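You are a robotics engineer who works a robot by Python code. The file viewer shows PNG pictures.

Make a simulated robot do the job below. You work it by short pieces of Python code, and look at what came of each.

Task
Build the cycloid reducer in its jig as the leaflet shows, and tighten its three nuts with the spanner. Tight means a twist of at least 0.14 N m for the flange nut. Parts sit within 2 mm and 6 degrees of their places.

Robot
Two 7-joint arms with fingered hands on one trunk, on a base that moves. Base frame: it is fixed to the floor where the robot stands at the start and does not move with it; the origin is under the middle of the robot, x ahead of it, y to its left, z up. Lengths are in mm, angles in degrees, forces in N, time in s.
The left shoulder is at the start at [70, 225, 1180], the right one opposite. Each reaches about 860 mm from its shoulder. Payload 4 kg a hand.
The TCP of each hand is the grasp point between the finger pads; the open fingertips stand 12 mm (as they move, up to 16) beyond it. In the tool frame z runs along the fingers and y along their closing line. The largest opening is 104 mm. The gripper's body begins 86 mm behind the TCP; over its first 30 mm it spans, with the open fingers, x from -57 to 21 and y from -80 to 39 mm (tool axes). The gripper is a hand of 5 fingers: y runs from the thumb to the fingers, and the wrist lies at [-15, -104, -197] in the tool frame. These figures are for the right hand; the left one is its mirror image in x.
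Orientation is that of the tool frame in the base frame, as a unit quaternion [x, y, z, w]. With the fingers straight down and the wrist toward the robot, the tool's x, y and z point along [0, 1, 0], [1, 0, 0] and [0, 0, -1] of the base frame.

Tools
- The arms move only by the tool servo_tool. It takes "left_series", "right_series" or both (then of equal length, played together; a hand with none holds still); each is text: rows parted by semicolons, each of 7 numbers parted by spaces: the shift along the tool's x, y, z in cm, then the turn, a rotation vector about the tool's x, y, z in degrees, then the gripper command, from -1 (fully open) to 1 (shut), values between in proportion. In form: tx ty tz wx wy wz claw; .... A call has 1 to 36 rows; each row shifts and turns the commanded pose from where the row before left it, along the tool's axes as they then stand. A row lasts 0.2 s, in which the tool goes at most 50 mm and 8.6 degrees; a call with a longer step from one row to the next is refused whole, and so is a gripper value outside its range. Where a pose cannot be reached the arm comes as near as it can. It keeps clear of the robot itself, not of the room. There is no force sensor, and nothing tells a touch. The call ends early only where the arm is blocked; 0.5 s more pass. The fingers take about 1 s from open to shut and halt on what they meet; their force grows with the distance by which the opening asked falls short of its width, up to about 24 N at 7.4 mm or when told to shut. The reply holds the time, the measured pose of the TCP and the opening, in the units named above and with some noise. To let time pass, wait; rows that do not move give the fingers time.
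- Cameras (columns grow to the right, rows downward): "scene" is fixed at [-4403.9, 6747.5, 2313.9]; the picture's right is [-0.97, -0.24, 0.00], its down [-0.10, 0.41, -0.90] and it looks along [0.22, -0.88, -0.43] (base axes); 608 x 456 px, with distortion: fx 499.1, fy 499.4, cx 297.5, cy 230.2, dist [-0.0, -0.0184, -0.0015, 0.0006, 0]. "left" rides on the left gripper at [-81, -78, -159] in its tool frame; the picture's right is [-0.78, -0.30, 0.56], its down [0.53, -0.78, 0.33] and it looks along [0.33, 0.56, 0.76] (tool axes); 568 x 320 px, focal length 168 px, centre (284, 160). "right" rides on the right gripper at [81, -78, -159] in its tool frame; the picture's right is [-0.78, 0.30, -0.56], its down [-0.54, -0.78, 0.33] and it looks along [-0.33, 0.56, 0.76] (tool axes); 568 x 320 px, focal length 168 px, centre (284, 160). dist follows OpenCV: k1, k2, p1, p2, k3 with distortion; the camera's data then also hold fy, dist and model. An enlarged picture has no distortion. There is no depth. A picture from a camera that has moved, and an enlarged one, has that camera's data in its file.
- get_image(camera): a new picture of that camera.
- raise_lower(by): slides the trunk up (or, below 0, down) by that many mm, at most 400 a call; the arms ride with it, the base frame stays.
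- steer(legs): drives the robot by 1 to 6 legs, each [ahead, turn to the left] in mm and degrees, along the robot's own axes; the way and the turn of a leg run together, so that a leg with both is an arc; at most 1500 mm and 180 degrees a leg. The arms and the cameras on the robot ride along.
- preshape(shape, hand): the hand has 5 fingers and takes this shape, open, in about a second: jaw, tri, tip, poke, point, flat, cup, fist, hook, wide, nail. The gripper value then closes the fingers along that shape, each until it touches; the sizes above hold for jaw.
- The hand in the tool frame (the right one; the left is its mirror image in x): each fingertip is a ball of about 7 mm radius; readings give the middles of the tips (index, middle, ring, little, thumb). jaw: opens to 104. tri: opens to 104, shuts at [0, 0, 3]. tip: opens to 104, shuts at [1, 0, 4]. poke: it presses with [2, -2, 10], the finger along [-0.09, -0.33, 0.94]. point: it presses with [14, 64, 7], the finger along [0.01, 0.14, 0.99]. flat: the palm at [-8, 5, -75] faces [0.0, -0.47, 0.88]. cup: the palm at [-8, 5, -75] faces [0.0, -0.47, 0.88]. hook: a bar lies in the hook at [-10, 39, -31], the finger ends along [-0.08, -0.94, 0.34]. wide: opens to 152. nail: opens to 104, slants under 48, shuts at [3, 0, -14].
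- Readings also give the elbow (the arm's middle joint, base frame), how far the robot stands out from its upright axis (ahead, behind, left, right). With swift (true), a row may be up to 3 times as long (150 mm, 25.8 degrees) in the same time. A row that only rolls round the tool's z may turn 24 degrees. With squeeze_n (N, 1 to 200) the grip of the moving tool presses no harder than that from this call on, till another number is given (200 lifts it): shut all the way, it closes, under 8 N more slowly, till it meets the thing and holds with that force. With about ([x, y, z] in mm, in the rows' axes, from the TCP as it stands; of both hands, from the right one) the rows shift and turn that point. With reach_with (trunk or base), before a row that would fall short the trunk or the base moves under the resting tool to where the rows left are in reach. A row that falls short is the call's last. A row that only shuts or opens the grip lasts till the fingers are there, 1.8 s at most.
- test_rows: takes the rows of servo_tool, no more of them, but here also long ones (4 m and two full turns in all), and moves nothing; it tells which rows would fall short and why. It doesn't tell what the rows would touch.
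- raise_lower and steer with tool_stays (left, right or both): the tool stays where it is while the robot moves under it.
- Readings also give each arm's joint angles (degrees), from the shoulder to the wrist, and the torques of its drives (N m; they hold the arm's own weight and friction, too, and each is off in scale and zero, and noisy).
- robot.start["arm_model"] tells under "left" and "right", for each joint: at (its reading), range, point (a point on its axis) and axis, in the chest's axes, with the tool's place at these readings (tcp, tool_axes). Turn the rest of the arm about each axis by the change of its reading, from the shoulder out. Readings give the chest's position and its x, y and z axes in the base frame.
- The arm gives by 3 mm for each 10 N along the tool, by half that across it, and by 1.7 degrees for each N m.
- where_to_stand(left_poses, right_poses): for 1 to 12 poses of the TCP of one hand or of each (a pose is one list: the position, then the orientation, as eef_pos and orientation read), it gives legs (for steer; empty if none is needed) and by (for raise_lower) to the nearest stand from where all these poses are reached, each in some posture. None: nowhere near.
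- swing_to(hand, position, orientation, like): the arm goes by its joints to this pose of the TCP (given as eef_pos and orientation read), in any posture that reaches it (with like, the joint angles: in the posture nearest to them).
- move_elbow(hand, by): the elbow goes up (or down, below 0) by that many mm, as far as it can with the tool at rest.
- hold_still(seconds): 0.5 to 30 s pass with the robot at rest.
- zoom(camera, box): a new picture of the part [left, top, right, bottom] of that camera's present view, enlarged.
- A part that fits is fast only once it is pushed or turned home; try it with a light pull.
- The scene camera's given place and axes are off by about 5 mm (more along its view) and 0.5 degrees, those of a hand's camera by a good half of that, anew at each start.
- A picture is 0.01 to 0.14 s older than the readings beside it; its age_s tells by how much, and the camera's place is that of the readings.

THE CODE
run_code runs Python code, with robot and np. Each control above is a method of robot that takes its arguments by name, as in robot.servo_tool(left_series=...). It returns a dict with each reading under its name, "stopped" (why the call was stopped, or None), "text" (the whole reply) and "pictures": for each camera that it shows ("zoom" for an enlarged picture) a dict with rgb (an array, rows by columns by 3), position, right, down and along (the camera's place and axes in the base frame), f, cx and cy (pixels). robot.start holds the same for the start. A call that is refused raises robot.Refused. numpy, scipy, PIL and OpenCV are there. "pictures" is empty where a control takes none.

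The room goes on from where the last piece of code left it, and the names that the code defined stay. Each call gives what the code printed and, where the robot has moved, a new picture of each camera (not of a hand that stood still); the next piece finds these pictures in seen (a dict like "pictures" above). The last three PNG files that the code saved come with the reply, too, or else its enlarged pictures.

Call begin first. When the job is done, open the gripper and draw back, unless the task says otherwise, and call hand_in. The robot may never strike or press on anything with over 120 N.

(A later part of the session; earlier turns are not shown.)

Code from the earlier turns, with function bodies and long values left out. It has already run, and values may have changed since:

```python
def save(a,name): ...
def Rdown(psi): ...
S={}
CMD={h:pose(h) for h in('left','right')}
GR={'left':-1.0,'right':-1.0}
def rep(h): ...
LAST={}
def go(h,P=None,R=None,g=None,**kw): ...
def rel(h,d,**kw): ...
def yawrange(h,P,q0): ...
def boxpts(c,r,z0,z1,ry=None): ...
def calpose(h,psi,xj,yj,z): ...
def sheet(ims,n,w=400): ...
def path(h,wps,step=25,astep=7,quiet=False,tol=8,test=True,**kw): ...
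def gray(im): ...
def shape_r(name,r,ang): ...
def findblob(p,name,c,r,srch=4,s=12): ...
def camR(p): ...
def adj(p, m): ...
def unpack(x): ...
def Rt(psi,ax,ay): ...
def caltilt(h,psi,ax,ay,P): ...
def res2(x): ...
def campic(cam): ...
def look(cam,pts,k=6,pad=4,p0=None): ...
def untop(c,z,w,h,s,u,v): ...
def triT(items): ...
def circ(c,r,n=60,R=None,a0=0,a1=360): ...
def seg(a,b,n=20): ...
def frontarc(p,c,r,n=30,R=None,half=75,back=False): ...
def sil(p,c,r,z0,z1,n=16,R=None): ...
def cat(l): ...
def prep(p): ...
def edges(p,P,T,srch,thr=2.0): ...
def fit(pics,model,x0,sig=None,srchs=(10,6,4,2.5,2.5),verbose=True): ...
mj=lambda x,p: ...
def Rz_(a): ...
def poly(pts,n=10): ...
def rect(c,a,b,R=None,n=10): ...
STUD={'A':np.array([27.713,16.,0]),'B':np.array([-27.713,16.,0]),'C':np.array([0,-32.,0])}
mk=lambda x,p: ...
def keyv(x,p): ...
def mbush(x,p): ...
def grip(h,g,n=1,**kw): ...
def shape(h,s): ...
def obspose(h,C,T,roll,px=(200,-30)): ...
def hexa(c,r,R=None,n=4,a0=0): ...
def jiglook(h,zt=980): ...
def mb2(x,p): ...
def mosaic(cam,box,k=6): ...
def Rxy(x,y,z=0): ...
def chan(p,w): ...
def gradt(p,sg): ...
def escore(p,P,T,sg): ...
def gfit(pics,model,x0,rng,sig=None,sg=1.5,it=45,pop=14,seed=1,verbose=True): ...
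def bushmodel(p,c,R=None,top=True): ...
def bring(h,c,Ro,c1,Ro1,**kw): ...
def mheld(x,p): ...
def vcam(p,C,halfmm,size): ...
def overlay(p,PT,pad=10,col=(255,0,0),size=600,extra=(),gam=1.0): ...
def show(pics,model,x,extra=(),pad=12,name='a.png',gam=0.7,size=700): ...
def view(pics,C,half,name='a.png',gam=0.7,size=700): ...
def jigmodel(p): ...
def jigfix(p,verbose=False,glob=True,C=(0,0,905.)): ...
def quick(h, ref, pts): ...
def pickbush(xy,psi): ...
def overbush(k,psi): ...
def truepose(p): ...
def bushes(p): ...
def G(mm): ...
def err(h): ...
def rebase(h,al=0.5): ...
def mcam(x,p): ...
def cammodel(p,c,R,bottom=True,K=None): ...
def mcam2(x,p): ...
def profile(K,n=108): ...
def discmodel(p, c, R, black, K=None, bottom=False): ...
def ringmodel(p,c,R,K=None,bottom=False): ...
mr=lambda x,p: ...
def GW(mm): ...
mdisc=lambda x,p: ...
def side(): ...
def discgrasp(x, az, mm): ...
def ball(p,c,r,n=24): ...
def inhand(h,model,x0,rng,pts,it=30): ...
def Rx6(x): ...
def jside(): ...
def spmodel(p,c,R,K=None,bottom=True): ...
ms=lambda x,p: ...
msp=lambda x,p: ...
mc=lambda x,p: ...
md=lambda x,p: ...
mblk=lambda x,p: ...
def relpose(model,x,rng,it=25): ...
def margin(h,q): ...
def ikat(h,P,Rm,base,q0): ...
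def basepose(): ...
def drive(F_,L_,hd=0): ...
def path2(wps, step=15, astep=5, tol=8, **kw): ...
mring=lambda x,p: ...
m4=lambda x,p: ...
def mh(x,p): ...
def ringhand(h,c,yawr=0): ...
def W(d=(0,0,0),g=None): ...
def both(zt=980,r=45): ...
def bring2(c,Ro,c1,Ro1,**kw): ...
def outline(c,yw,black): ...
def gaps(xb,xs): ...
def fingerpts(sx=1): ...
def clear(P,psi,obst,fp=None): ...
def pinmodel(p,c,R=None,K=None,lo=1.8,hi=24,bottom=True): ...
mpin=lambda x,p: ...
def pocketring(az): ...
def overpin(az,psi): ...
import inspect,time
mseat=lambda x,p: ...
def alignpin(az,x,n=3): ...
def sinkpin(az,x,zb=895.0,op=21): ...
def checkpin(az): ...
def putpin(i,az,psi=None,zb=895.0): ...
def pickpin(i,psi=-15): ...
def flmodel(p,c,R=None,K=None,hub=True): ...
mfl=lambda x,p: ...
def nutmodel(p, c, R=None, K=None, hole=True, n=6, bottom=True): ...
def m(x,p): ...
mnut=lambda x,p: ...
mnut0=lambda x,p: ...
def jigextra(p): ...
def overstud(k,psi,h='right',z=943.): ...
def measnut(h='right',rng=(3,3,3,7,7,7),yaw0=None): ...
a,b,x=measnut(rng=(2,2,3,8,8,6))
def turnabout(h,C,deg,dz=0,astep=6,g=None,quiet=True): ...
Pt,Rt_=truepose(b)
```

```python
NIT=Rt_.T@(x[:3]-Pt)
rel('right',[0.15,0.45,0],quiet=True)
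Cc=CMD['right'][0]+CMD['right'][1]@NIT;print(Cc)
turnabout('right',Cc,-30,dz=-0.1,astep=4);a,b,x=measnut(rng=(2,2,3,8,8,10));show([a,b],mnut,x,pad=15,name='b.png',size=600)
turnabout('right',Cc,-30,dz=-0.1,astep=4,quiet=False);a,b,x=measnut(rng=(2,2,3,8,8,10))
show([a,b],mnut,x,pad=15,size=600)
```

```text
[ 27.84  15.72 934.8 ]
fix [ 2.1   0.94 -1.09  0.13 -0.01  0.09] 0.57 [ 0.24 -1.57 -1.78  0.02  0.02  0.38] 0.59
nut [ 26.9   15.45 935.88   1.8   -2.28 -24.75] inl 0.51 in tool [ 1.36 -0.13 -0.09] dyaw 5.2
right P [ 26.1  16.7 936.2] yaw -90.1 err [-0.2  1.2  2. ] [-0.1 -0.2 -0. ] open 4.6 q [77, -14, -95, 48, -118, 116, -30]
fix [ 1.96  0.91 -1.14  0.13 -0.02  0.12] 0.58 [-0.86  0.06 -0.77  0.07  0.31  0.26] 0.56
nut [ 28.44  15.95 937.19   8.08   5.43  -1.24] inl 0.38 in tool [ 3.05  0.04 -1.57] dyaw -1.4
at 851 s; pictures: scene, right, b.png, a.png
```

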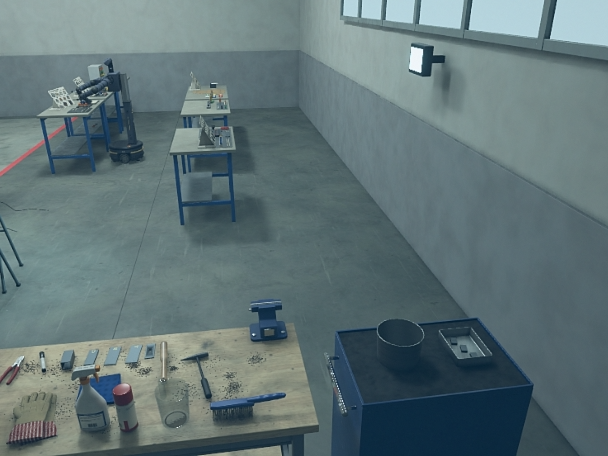

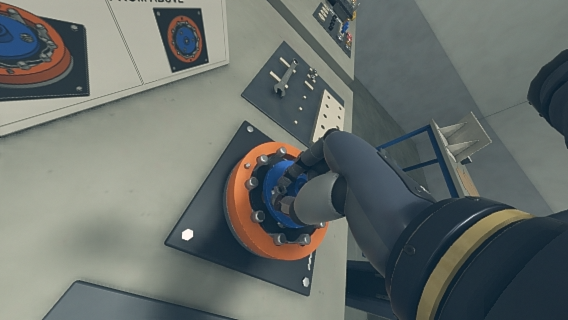

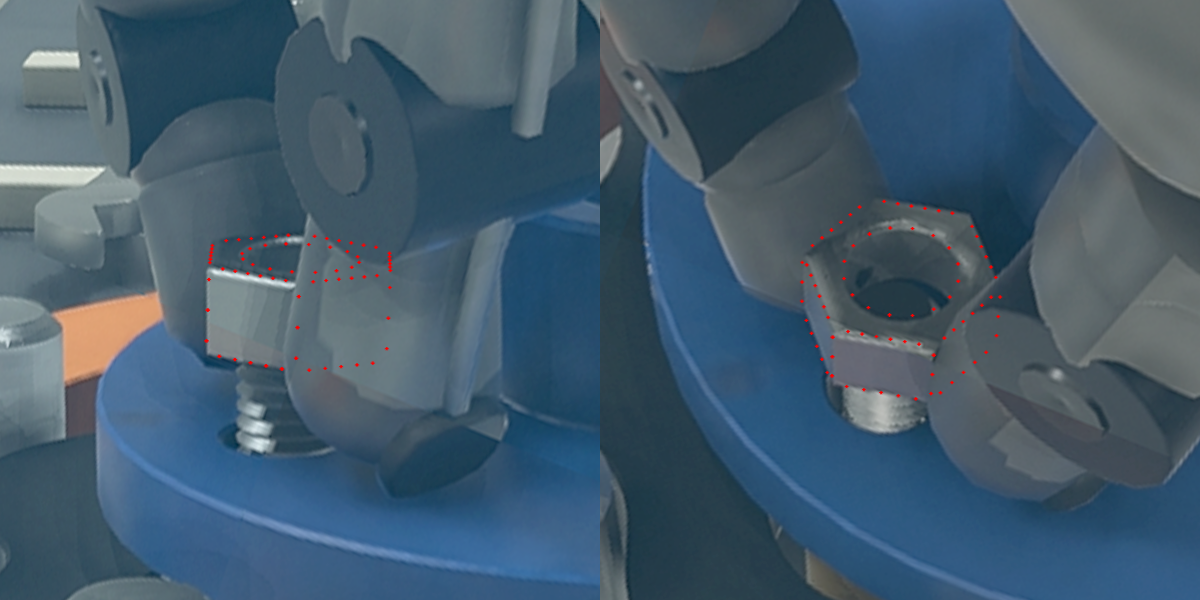

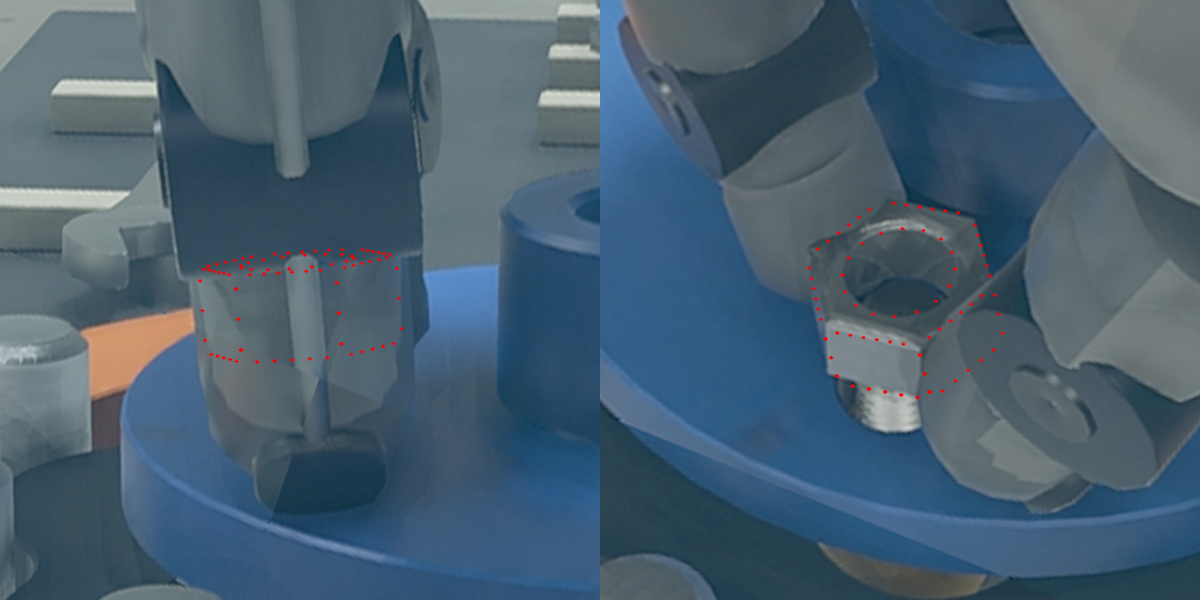

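```python
def mon(k): return lambda x,p:nutmodel(p,[STUD[k][0],STUD[k][1],x[0]],Rz_(x[1]))
xx=gfit([b],mon('A'),[936,0],[2,30],it=20)
for mm in(12,17,22):grip('right',G(mm))
rel('right',[0,0,1.5],quiet=True)
turnabout('right',Cc,60,astep=8,quiet=False)
a,b,x=measnut(rng=(2,2,3,8,8,20))
xx=gfit([a,b],mon('A'),[936,0],[2,30],it=20)
show([a,b],mnut,x,pad=15,size=700)
```

```text
global [936.5   -5.38] score 0.41
fit [936.49  -5.5 ] inl 39/85 med 0.86
right P [ 26.8  14.3 936.5] yaw -29.9 err [-0.5  0.1  0.8] [-0.3 -0.2  0.1] open 24.2 q [85, 4, -106, 88, -131, 93, -61]
fix [ 0.28 -0.1  -1.43  0.09  0.06  0.02] 0.56 [ 0.21 -0.18 -0.89 -0.24  0.01 -0.18] 0.58
nut [ 27.58  15.88 933.49   0.42  -0.17   1.56] inl 0.89 in tool [ 2.02 -0.66  2.19] dyaw 1.7
global [934.     2.51] score 0.56
fit [933.53   2.65] inl 143/170 med 0.46
at 856 s; pictures: scene, right, a.png
```

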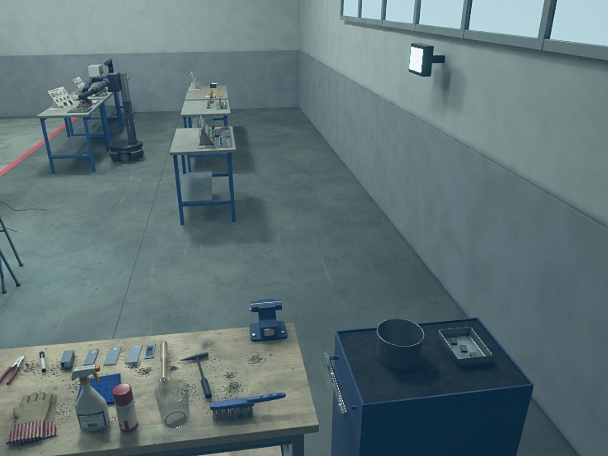

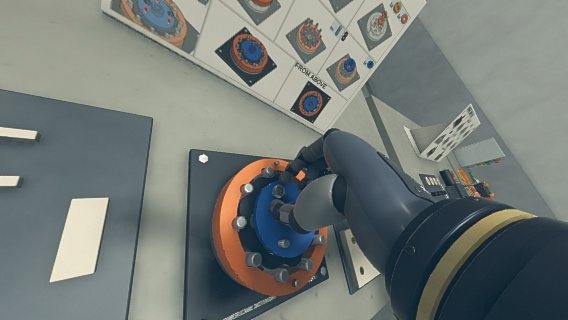

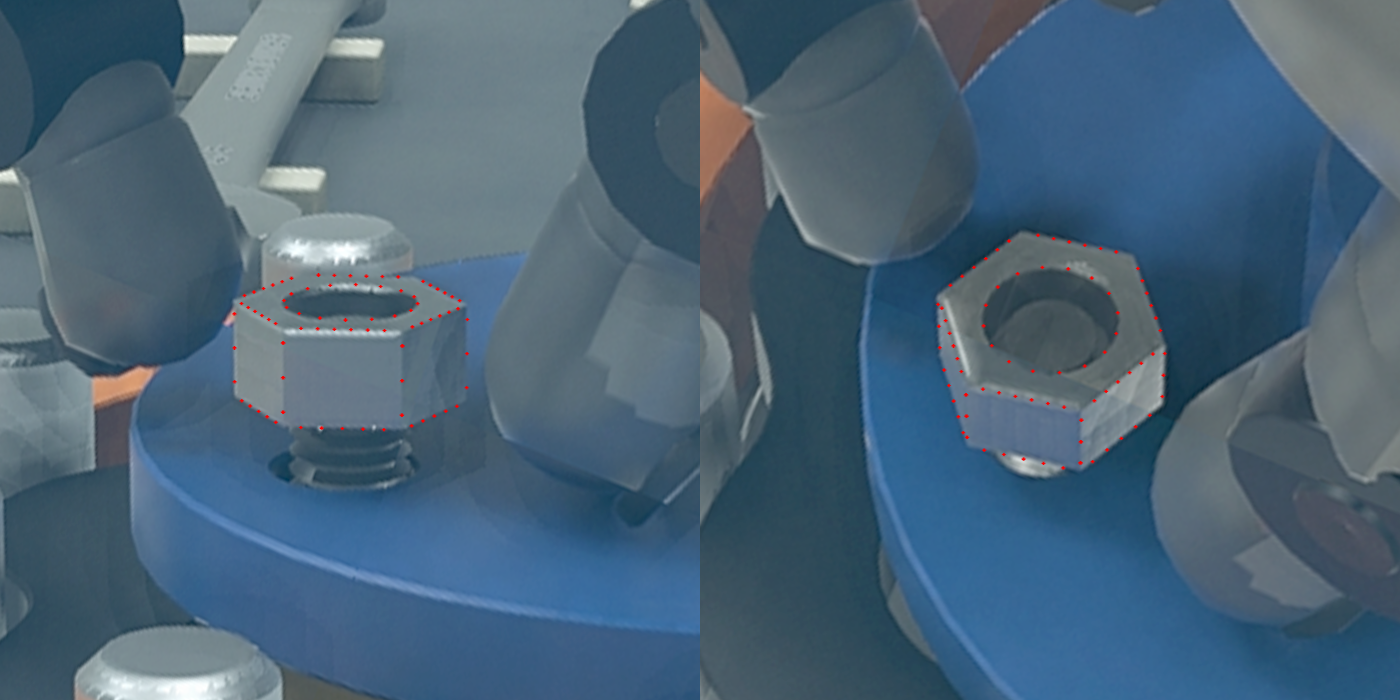

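```python
go('right',[27.7,16,962],-6,step=8)
shape('right','nail')
ims=[]
for mm in(30,22,13,6):
    grip('right',G(mm),2)
    a=look('left',boxpts([27.7,16],50,940,1000));b0=jigfix(look('right',boxpts([0,0],93,874,876)+boxpts([0,0],60,900,940)));Pt,Rt_=truepose(b0)
    if mm==30:
        a0=jigfix(look('left',boxpts([0,0],93,874,876)+boxpts([0,0],60,900,940)))
    for k in('position','right','down','along'):pass
    print(mm,S['right_opening'],np.array(S['right_fingertips'])[[0,4]].tolist(),Pt)
    a=jigfix(look('left',boxpts([0,0],93,874,876)+boxpts([27.7,16],50,900,1000)))
    grid=cat([seg(Pt+Rt_@[2,-30,z],Pt+Rt_@[2,30,z],12) for z in(-10,-5,0,5,10)])
    ims.append(overlay(a,grid,pad=12,size=700,gam=.6))
save(sheet(ims,2,700),'a.png')
```

```text
right P [ 28.5  16.  963.3] yaw -6.1 err [ 0.8 -0.   1.3] [-0.1 -0.1 -0.1] open 24.2 q [90, 12, -106, 97, -131, 78, -80]
30 29.3 [[2.9, 21.3, -13.4], [1.9, -22.6, -15.5]] [ 28.04  16.23 963.18]
22 22.1 [[2.5, 18.3, -14.6], [2.1, -18.8, -15.4]] [ 28.02  16.24 963.19]
13 14.4 [[3.7, 14.4, -14.2], [2.1, -12.9, -15.7]] [ 28.01  16.26 963.17]
6 6.7 [[3.6, 9.9, -13.0], [2.1, -10.8, -14.8]] [ 27.99  16.26 963.23]
at 865 s; pictures: scene, right, a.png
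```

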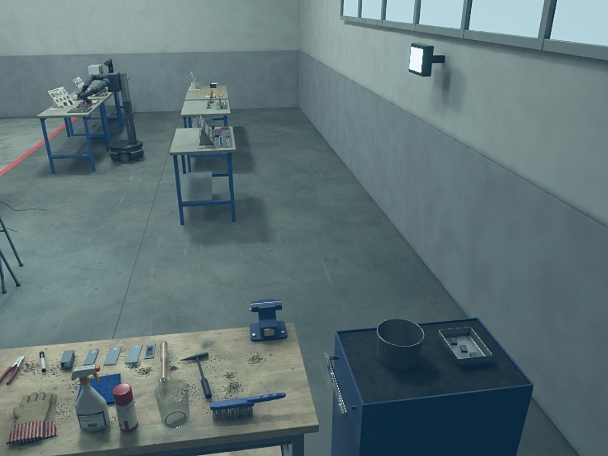

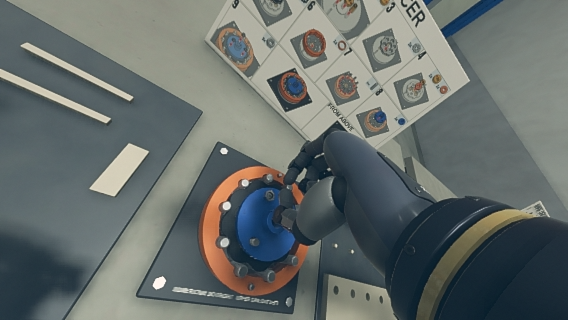

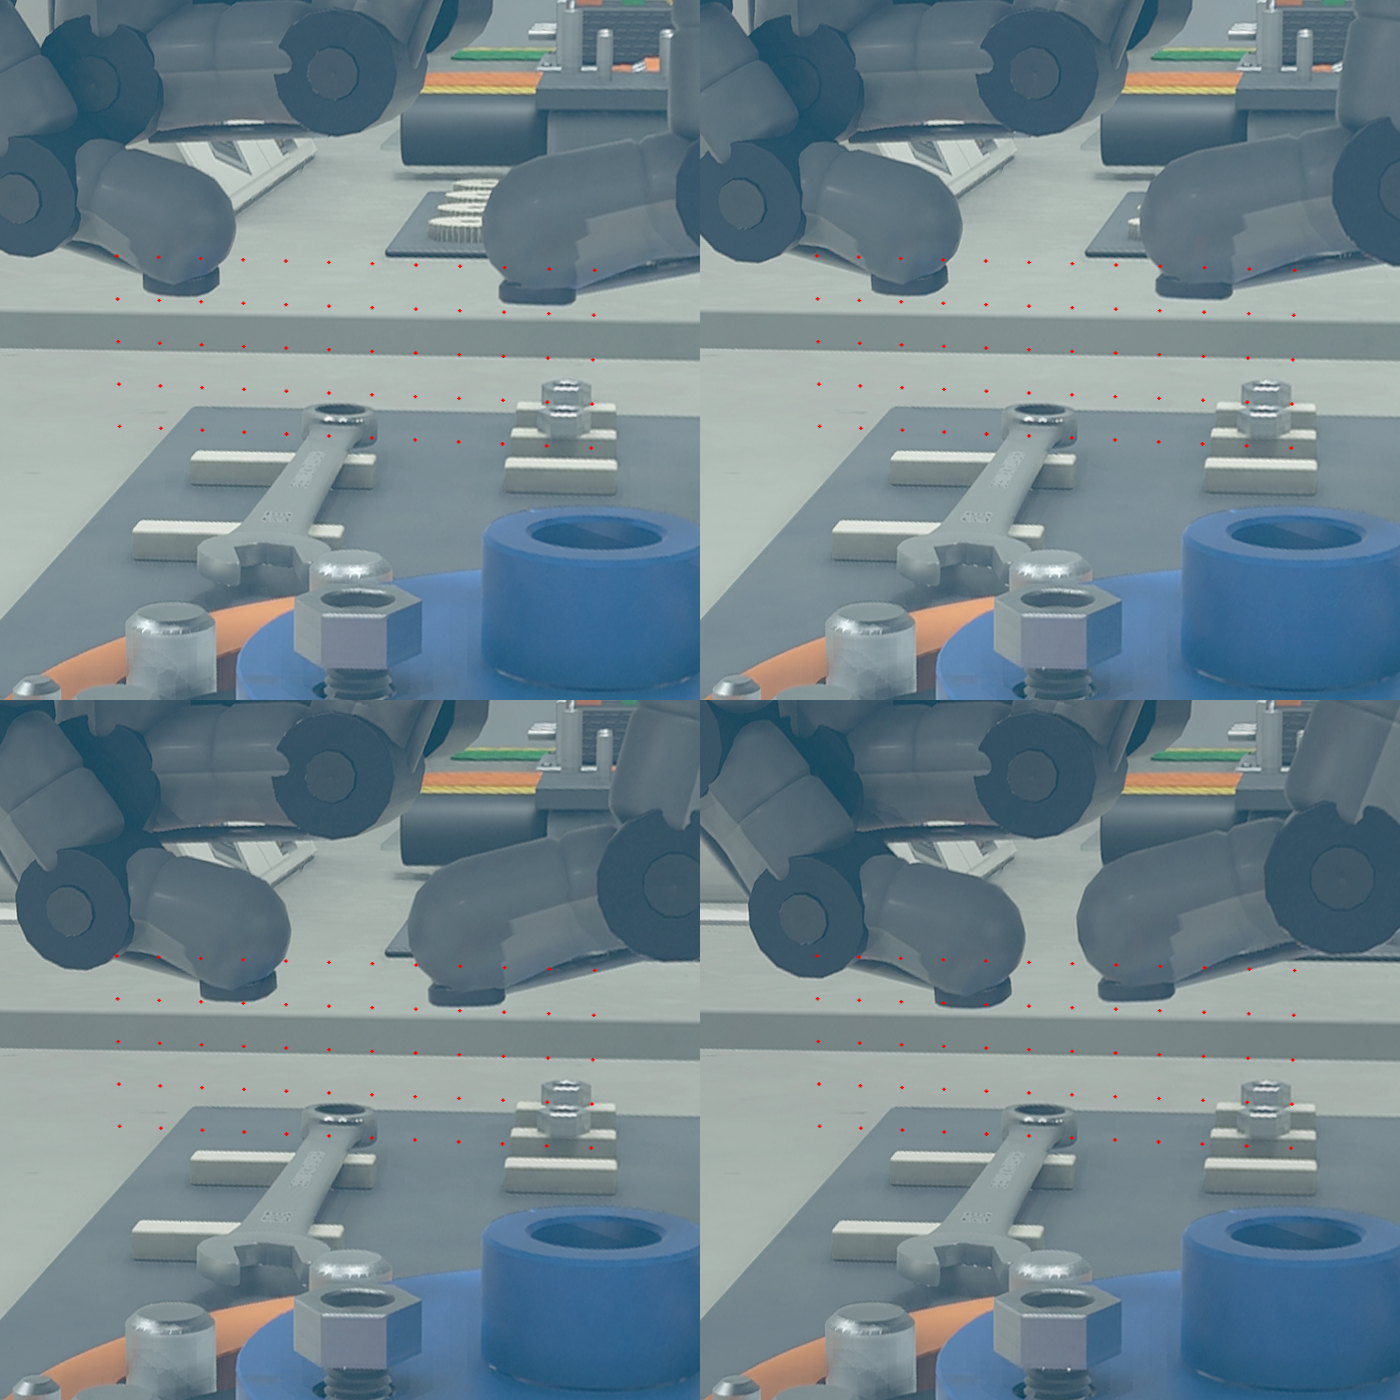

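```python
NC={'right':np.array([2.7,0,-5.3]),'left':np.array([-2.7,0,-5.3])}   # middle between the nails, their underside
OFF={}
def nailpose(h,k,psi,znail): 
    Rm=Rdown(psi);return STUD[k]+[0,0,znail]-Rm@NC[h]+OFF.get((h,k),np.zeros(3)),Rm
grip('right',G(22))
P,Rm=nailpose('right','A',-27,929.6)
path('right',[(P+[0,0,25],Rm,G(22)),(P+[0,0,8],Rm,G(22))],step=8,quiet=True);path('right',[(P,Rm,G(22))],step=3)
a,b=both(950,66);Pt,Rt_=truepose(b);print('nail centre',Pt+Rt_@NC['right'])
view([a,b],STUD['A']+[0,0,931],32,size=800)
```

```text
right P [ 26.1  14.5 925.4] yaw -27.1 err [-0.4  0.9  1.1] [ 0.1 -0.1 -0.1] open 21.7 q [84, 6, -106, 88, -130, 88, -63]
fix [ 0.27 -0.11 -1.5   0.08  0.07  0.  ] 0.55 [-1.19 -0.25  0.03 -0.15 -0.11 -0.01] 0.56
nail centre [ 28.15  15.97 930.14]
at 868 s; pictures: scene, right, a.png
```

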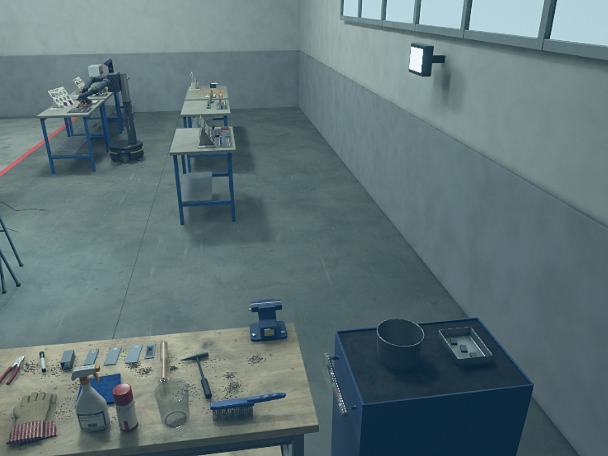

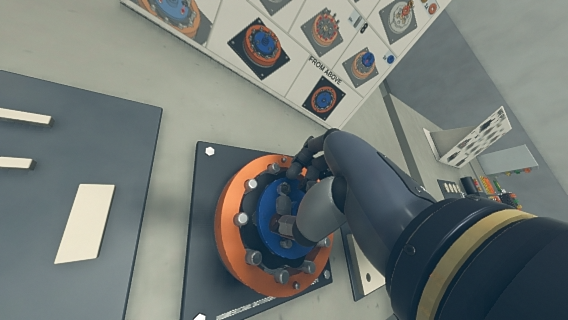

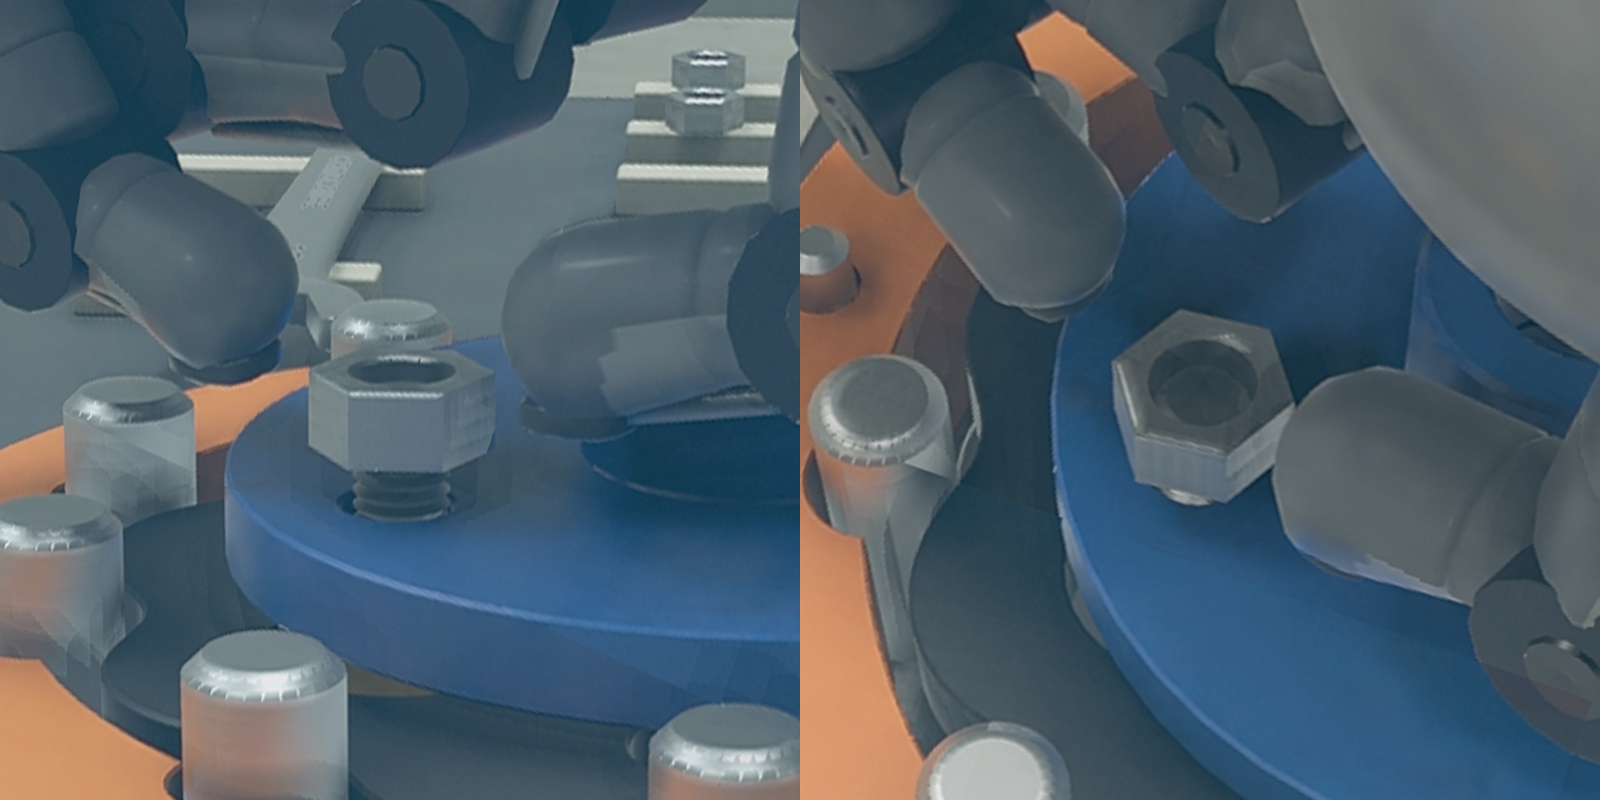

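```python
OFF[('right','A')]=np.array([-0.3,0,-0.6])
P,Rm=nailpose('right','A',-27,929.3);go('right',P,Rm,quiet=True)
t0=time.time();grip('right',1,1,squeeze_n=5);print(time.time()-t0,S['right_opening'],np.array(S['right_fingertips'])[[0,4]].tolist())
a,b=both(950,66);Pt,Rt_=truepose(b);print('nail centre',Pt+Rt_@NC['right'])
xx=gfit([a,b],mon('A'),[933.5,0],[2,30],it=20)
view([a,b],STUD['A']+[0,0,931],25,size=800)
```

```text
2.33817195892334 9.6 [[3.1, 11.9, -14.4], [2.6, -12.2, -16.1]]
fix [ 0.3  -0.02 -1.55  0.1   0.08 -0.01] 0.57 [-1.39 -0.26 -0.4  -0.1   0.07 -0.1 ] 0.53
nail centre [ 27.93  15.52 928.84]
global [933.51   2.4 ] score 0.41
fit [933.58   2.64] inl 97/170 med 0.40
at 870 s; pictures: scene, right, a.png
```

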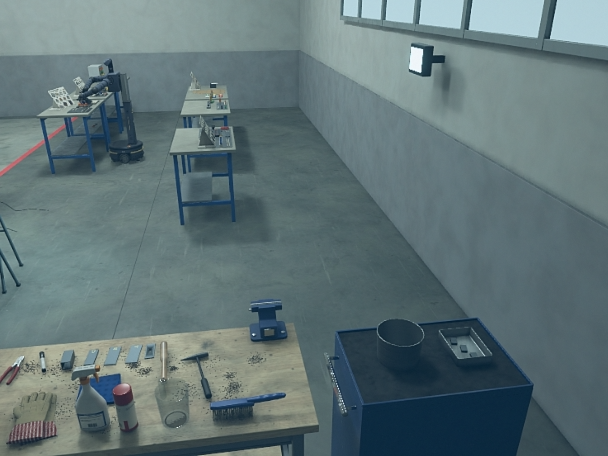

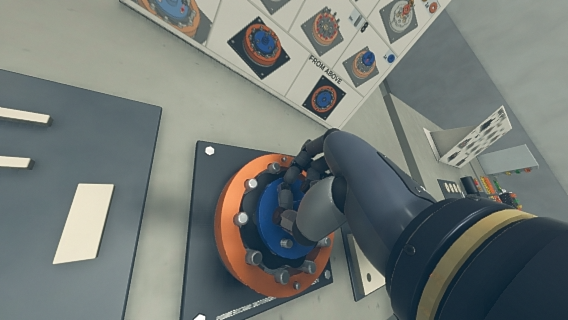

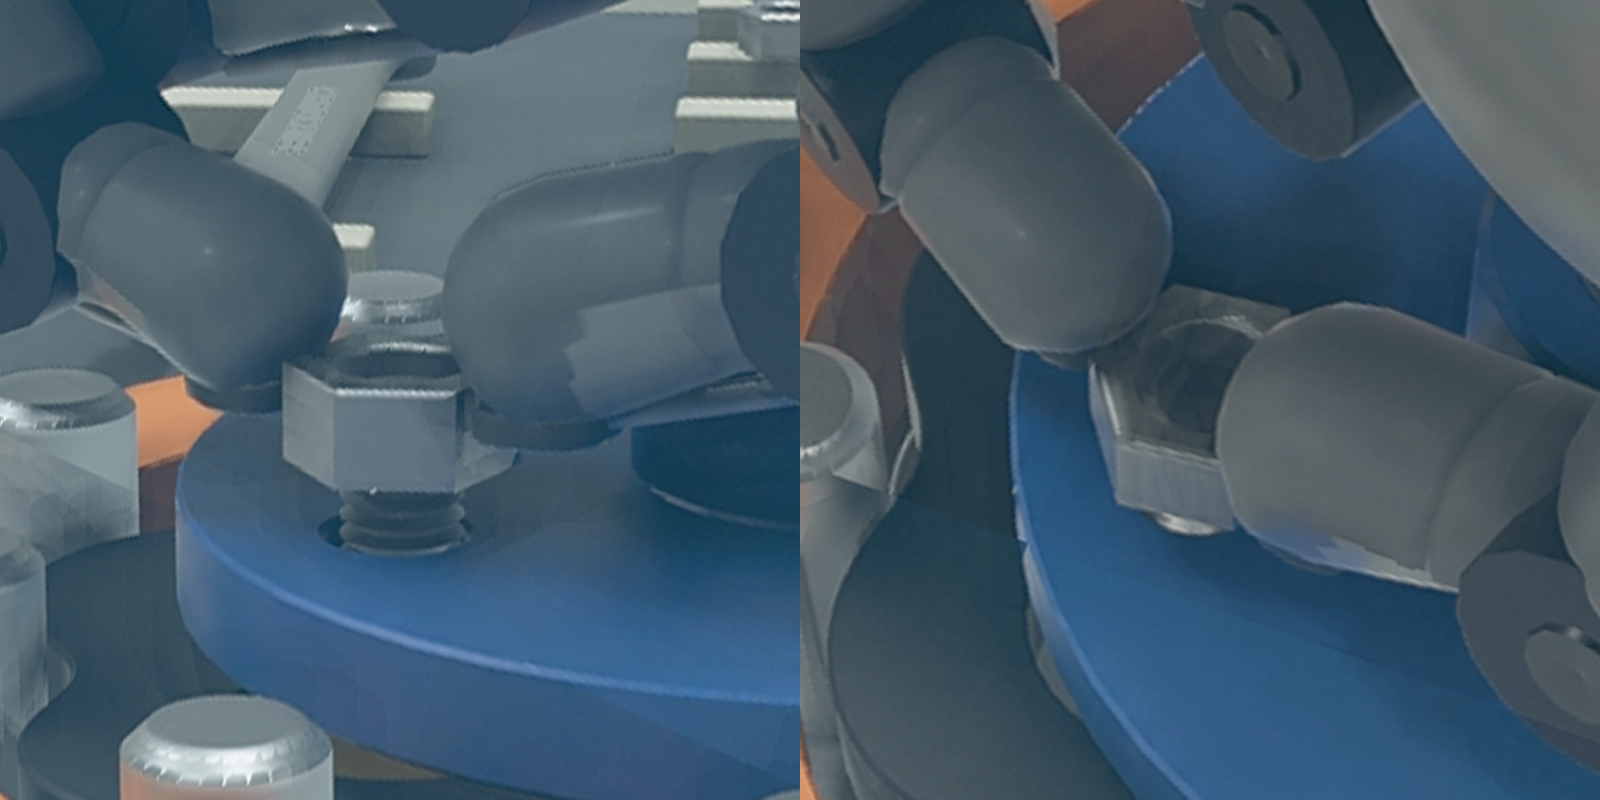

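```python
def arc(h,k,psi0,psi1,z0,z1,g,astep=8):
    n=int(np.ceil(abs(psi1-psi0)/astep))
    w=[(*nailpose(h,k,psi0+(psi1-psi0)*i/n,z0+(z1-z0)*i/n),g) for i in range(1,n+1)]
    return path(h,w,astep=astep+.5,quiet=True)
def meason(k,z0,yaw0=0,rng=(1.5,30),cams=None):
    a,b=both(945,66);pics=[a,b] if cams is None else [dict(left=a,right=b)[c_] for c_ in cams]
    xx=gfit(pics,mon(k),[z0,yaw0],rng,it=18,verbose=False);print('nut',k,'top %.2f yaw %.1f inl %.2f'%(xx[0],xx[1],LAST['inl']));return a,b,xx
t0=time.time()
arc('right','A',-27,-87,929.3,929.1,1,astep=6);rep('right');print(S['right_opening'])
b=jigfix(look('right',boxpts([0,0],93,874,876)+boxpts([0,0],60,900,940)));Pt,Rt_=truepose(b);print('nail centre',Pt+Rt_@NC['right'])
view([b],STUD['A']+[0,0,931],25,size=700,name='b.png')
grip('right',G(21));arc('right','A',-87,-27,929.1,929.1,G(21));print(time.time()-t0)
a,b,xx=meason('A',933.4)
show([a,b],mon('A'),xx,pad=15)
```

```text
right P [ 22.9  15.6 924. ] yaw -87.1 err [-1.8 -0.2  0.8] [ 0.   0.1 -0.1] open 9.6 q [76, -11, -95, 53, -118, 113, -30]
9.6
nail centre [ 26.95  15.34 929.09]
20.429826736450195
fix [ 0.26  0.1  -1.46  0.06  0.08 -0.  ] 0.58 [-0.16  0.26 -1.27 -0.11 -0.08 -0.16] 0.55
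nut A top 933.36 yaw 8.7 inl 0.89
at 876 s; pictures: scene, right, b.png, a.png
```

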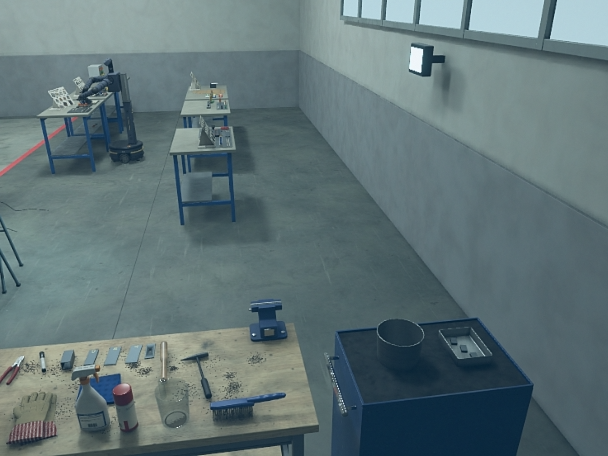

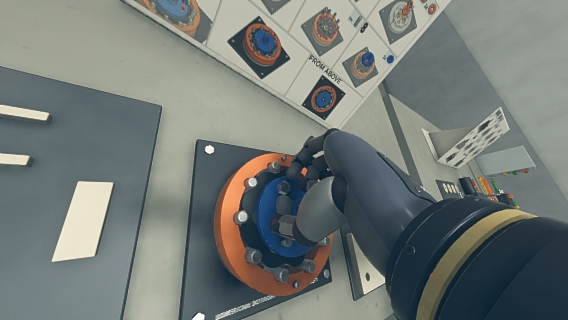

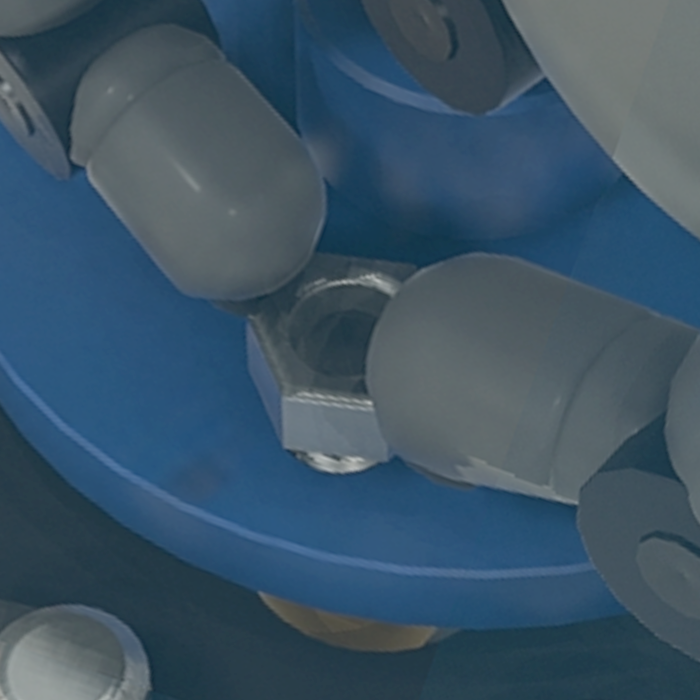

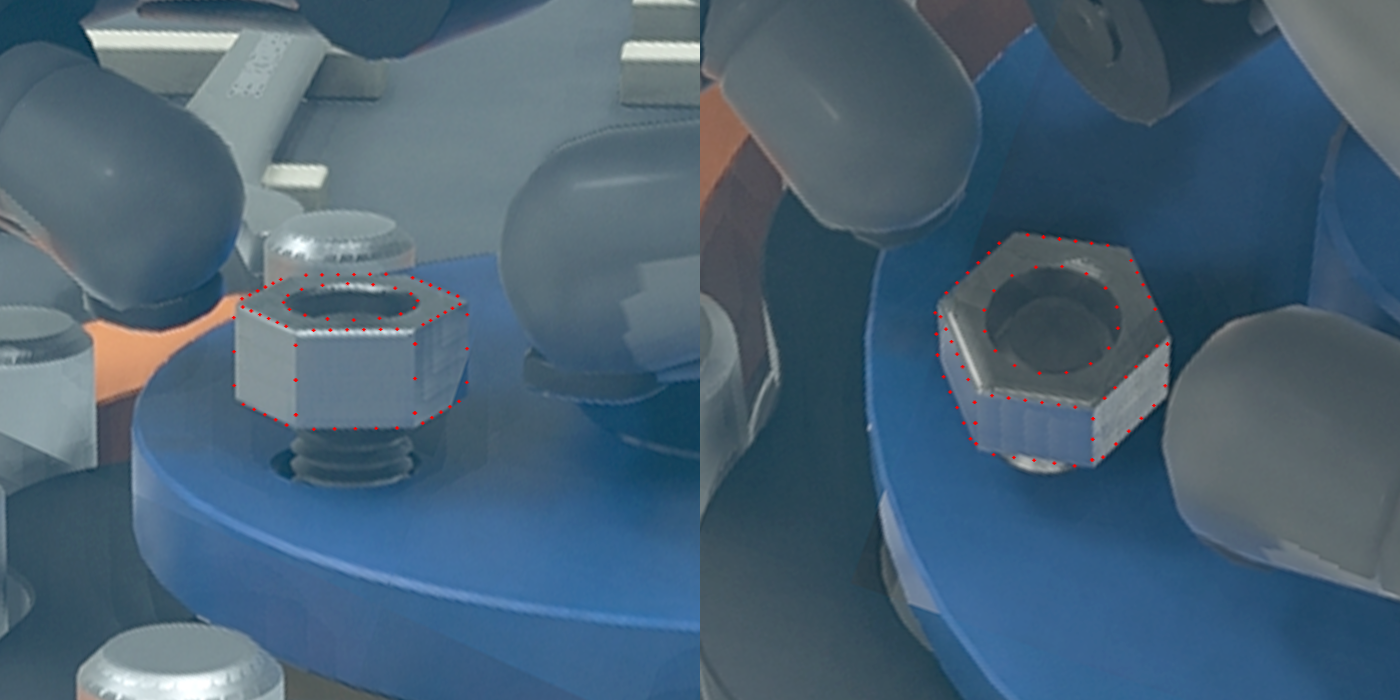

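```python
def strokes(h,k,psi0,psi1,ztop,n,sq=5,depth=4.5):
    for i in range(n):
        z=max(ztop-depth,923.6)
        P,Rm=nailpose(h,k,psi0,z)
        if np.linalg.norm(P-CMD[h][0])>0.05 or np.abs(Rm-CMD[h][1]).max()>1e-3:go(h,P,Rm,quiet=True)
        grip(h,1,1,squeeze_n=sq);o1=S[h+'_opening'];ztop-=0.208;z1=max(ztop-depth,923.6)
        arc(h,k,psi0,psi1,z,z1,1,astep=7.5);o2=S[h+'_opening'];e=err(h)
        print('%.1f/%.1f e%s'%(o1,o2,np.r_[e[0],e[1][2]].round(1)),end=' | ')
        grip(h,G(21));arc(h,k,psi1,psi0,z1,z1,G(21))
    print();return ztop
OFF[('right','A')]=np.array([0.1,0.4,-0.6])
t0=time.time();zt=strokes('right','A',-27,-87,xx[0],5);print(time.time()-t0,zt)
a,b,xx=meason('A',zt)
show([a,b],mon('A'),xx,pad=15)
```

```text
8.3/8.3 e[ 0.1 -1.9  2.3  0.1] | 10.9/10.0 e[-2.3 -1.1  1.7 -0.2] | 10.9/10.8 e[-1.5  0.5  2.1 -0.4] | 10.0/9.8 e[-2.1 -0.1  1.8 -0.2] | 10.8/9.8 e[-2.9 -0.5  2.2 -0.5] | 
46.05445575714111 932.3197542298889
fix [ 0.21 -0.12 -1.46  0.1   0.08 -0.02] 0.57 [-0.58 -2.56 -0.59 -0.12 -0.02 -0.01] 0.58
nut A top 932.32 yaw 10.6 inl 0.86
at 912 s; pictures: scene, a.png
```

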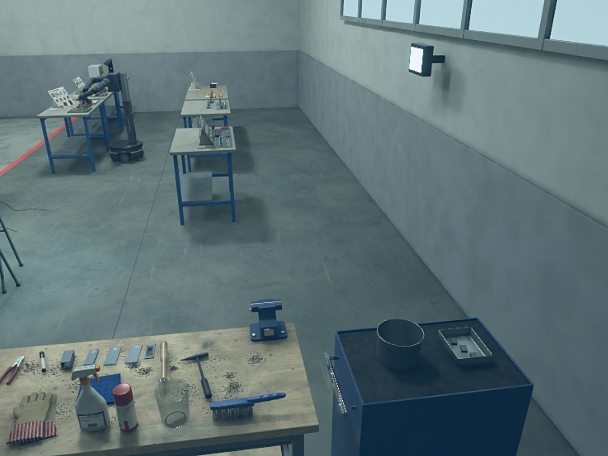

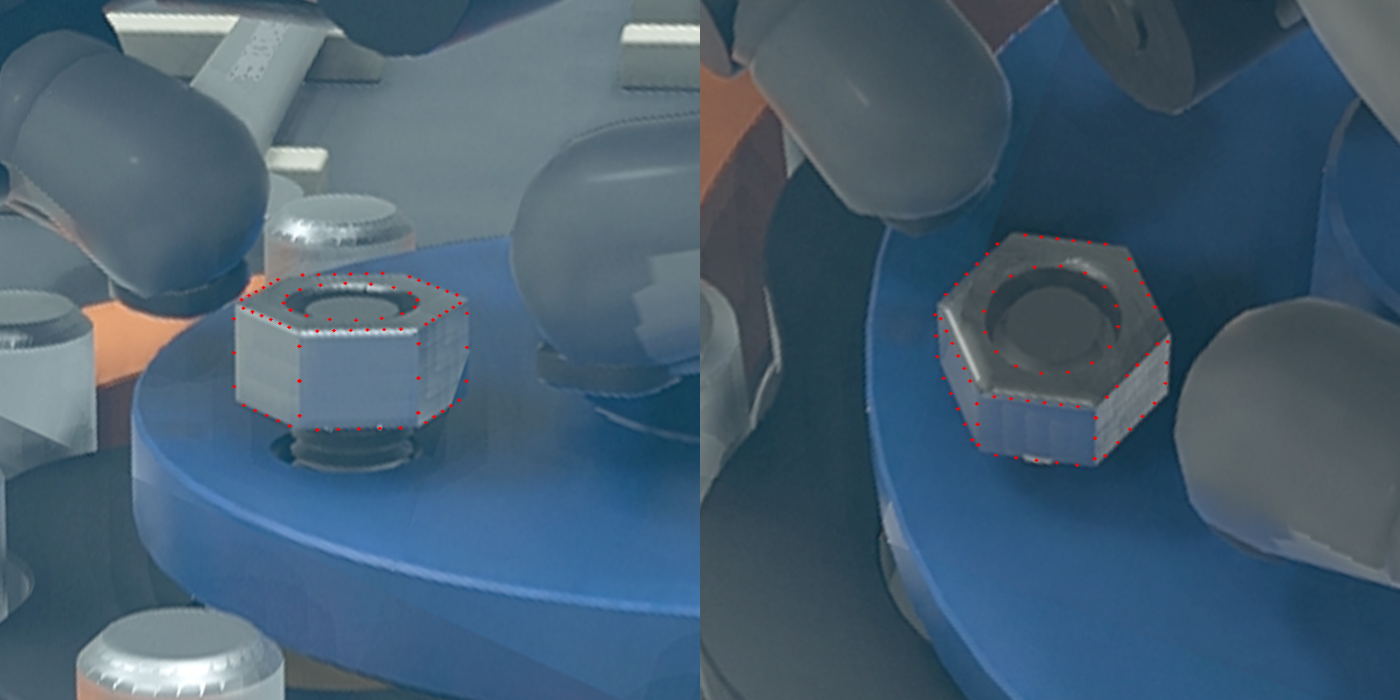

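```python
def nailerr(h,pic):
    Pt,Rt_=truepose(pic);e=(Pt+Rt_@NC[h])-(CMD[h][0]+CMD[h][1]@NC[h]);return e
print(nailerr('right',b),OFF)
for i in range(2):
    zt=strokes('right','A',-27,-87,xx[0],6,depth=4.8)
    a,b,xx=meason('A',zt);print(zt,nailerr('right',b))
    if abs(xx[0]-zt)>0.25:break
show([a,b],mon('A'),xx,pad=15)
```

```text
[-2.45 -2.29  1.34] {('right', 'A'): array([ 0.1,  0.4, -0.6])}
10.1/9.8 e[-3.2 -0.4  3.5 -0.2] | 11.3/9.6 e[-3.2 -0.4  1.4 -0. ] | 10.8/10.4 e[-2.4 -0.7  2.5 -0.1] | 10.8/4.1 e[-3.8 -2.9  1.6 -0.2] | 10.7/10.0 e[-4.  -1.3  2.3 -0.4] | 11.8/3.9 e[-4.1 -2.7  3.6 -0.2] | 
fix [ 0.32 -0.03 -1.55  0.07  0.06  0.03] 0.59 [ 0.83 -0.78 -0.93 -0.08 -0.11 -0.31] 0.54
nut A top 931.53 yaw 18.8 inl 0.86
931.0720078989425 [-3.97 -3.17  2.89]
at 956 s; pictures: scene, a.png
```

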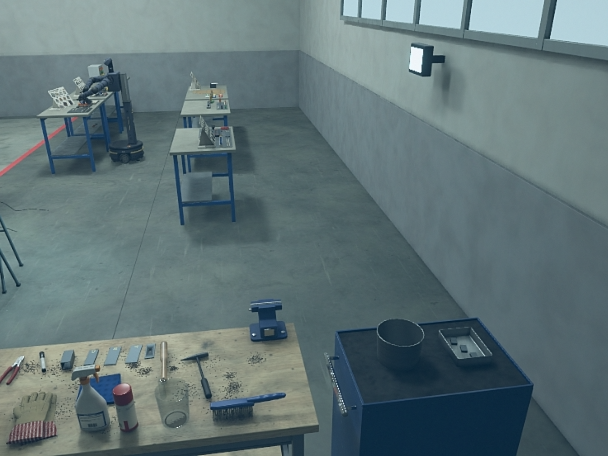

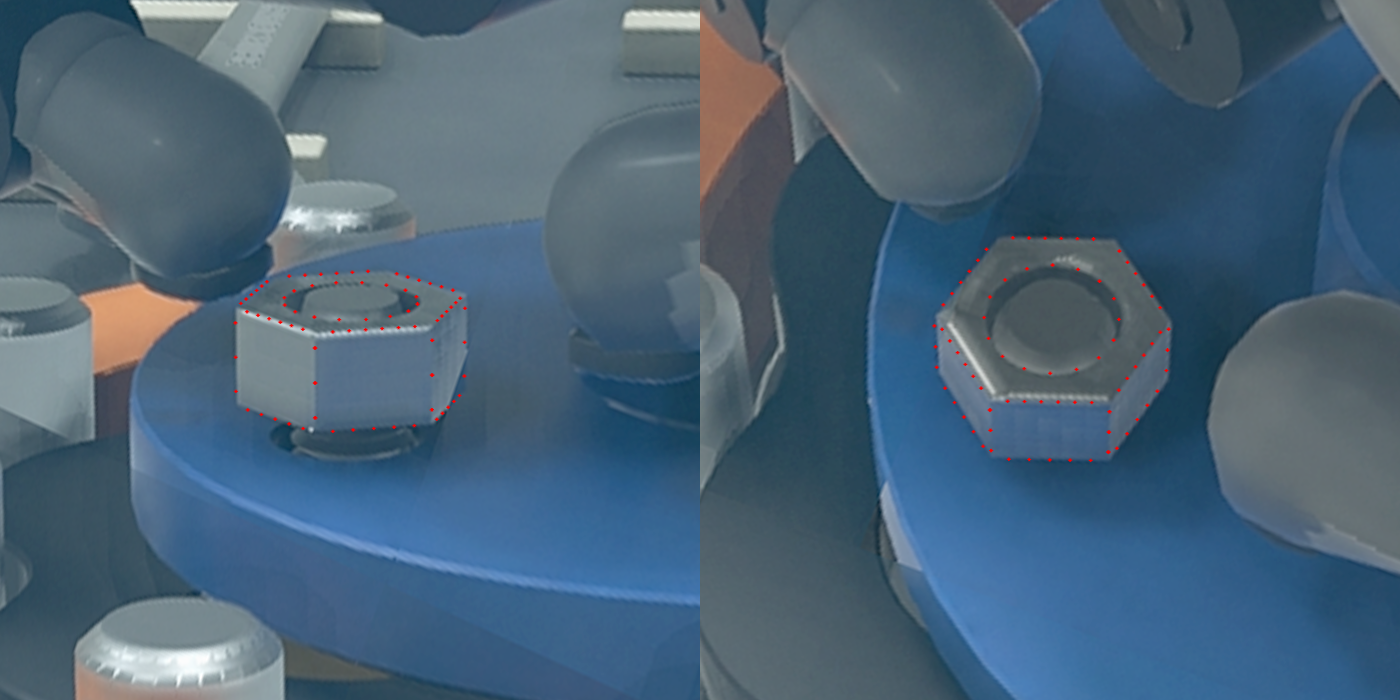

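```python
def truefix(h,pic=None):
    if pic is None:pic=jigfix(look(h,boxpts([0,0],93,874,876)+boxpts([0,0],60,900,940)))
    Pt,Rt_=truepose(pic);e=Pt-CMD[h][0]
    U,_,Vt=np.linalg.svd(Rt_);CMD[h]=(Pt.copy(),U@Vt);return pic,e
def strokes(h,k,psi0,psi1,ztop,n,sq=5,depth=4.8,stop=True):
    for i in range(n):
        z=max(ztop-depth,923.2)
        pic,e0=truefix(h)
        xx=gfit([pic],mon(k),[ztop,0],[0.8,30],it=10,verbose=False)
        P,Rm=nailpose(h,k,psi0,z)
        go(h,P,Rm,quiet=True)
        grip(h,1,1,squeeze_n=sq);o1=S[h+'_opening'];ztop-=0.208;z1=max(ztop-depth,923.2)
        arc(h,k,psi0,psi1,z,z1,1,astep=7.5);o2=S[h+'_opening'];e=err(h)
        print('before: top %.2f yaw %.1f drift'%tuple(xx),e0.round(1),' open %.1f/%.1f e%s'%(o1,o2,np.r_[e[0],e[1][2]].round(1)))
        grip(h,G(21));arc(h,k,psi1,psi0,z1,z1,G(21))
    return ztop
OFF[('right','A')]=np.array([0.2,0.2,0.])
t0=time.time();zt=strokes('right','A',-27,-87,xx[0],6);print(time.time()-t0)
a,b,xx=meason('A',zt);print(zt,nailerr('right',b))
show([a,b],mon('A'),xx,pad=15)
```

```text
before: top 931.55 yaw 19.7 drift [-4.  -3.2  2.9]  open 8.9/8.4 e[-0.4 -2.3  2.2  0.3]
before: top 931.27 yaw 9.1 drift [0.  0.  0.4]  open 8.5/8.1 e[-1.1 -1.2  0.9  0.1]
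before: top 931.00 yaw 8.7 drift [-1.2 -0.1 -0.2]  open 8.4/7.8 e[ 0.3 -1.7  0.6  0. ]
before: top 930.83 yaw 8.1 drift [0.  0.1 0.4]  open 9.0/8.1 e[ 0.  -1.   2.  -0.2]
before: top 930.56 yaw 7.8 drift [-0.6 -0.9  0.4]  open 7.8/7.4 e[ 0.7 -2.3  2.1  0.3]
before: top 930.40 yaw 7.2 drift [-0.4  0.1 -0.6]  open 7.8/7.7 e[ 0.8 -1.5  2.7 -0.1]
138.64402055740356
fix [ 0.31  0.04 -1.54  0.07  0.07 -0.01] 0.57 [ 0.35 -0.52 -0.95 -0.1   0.09 -0.09] 0.56
nut A top 930.24 yaw 4.5 inl 0.81
930.2828437628482 [-0.17 -0.38  0.42]
at 1000 s; pictures: scene, right, a.png
```

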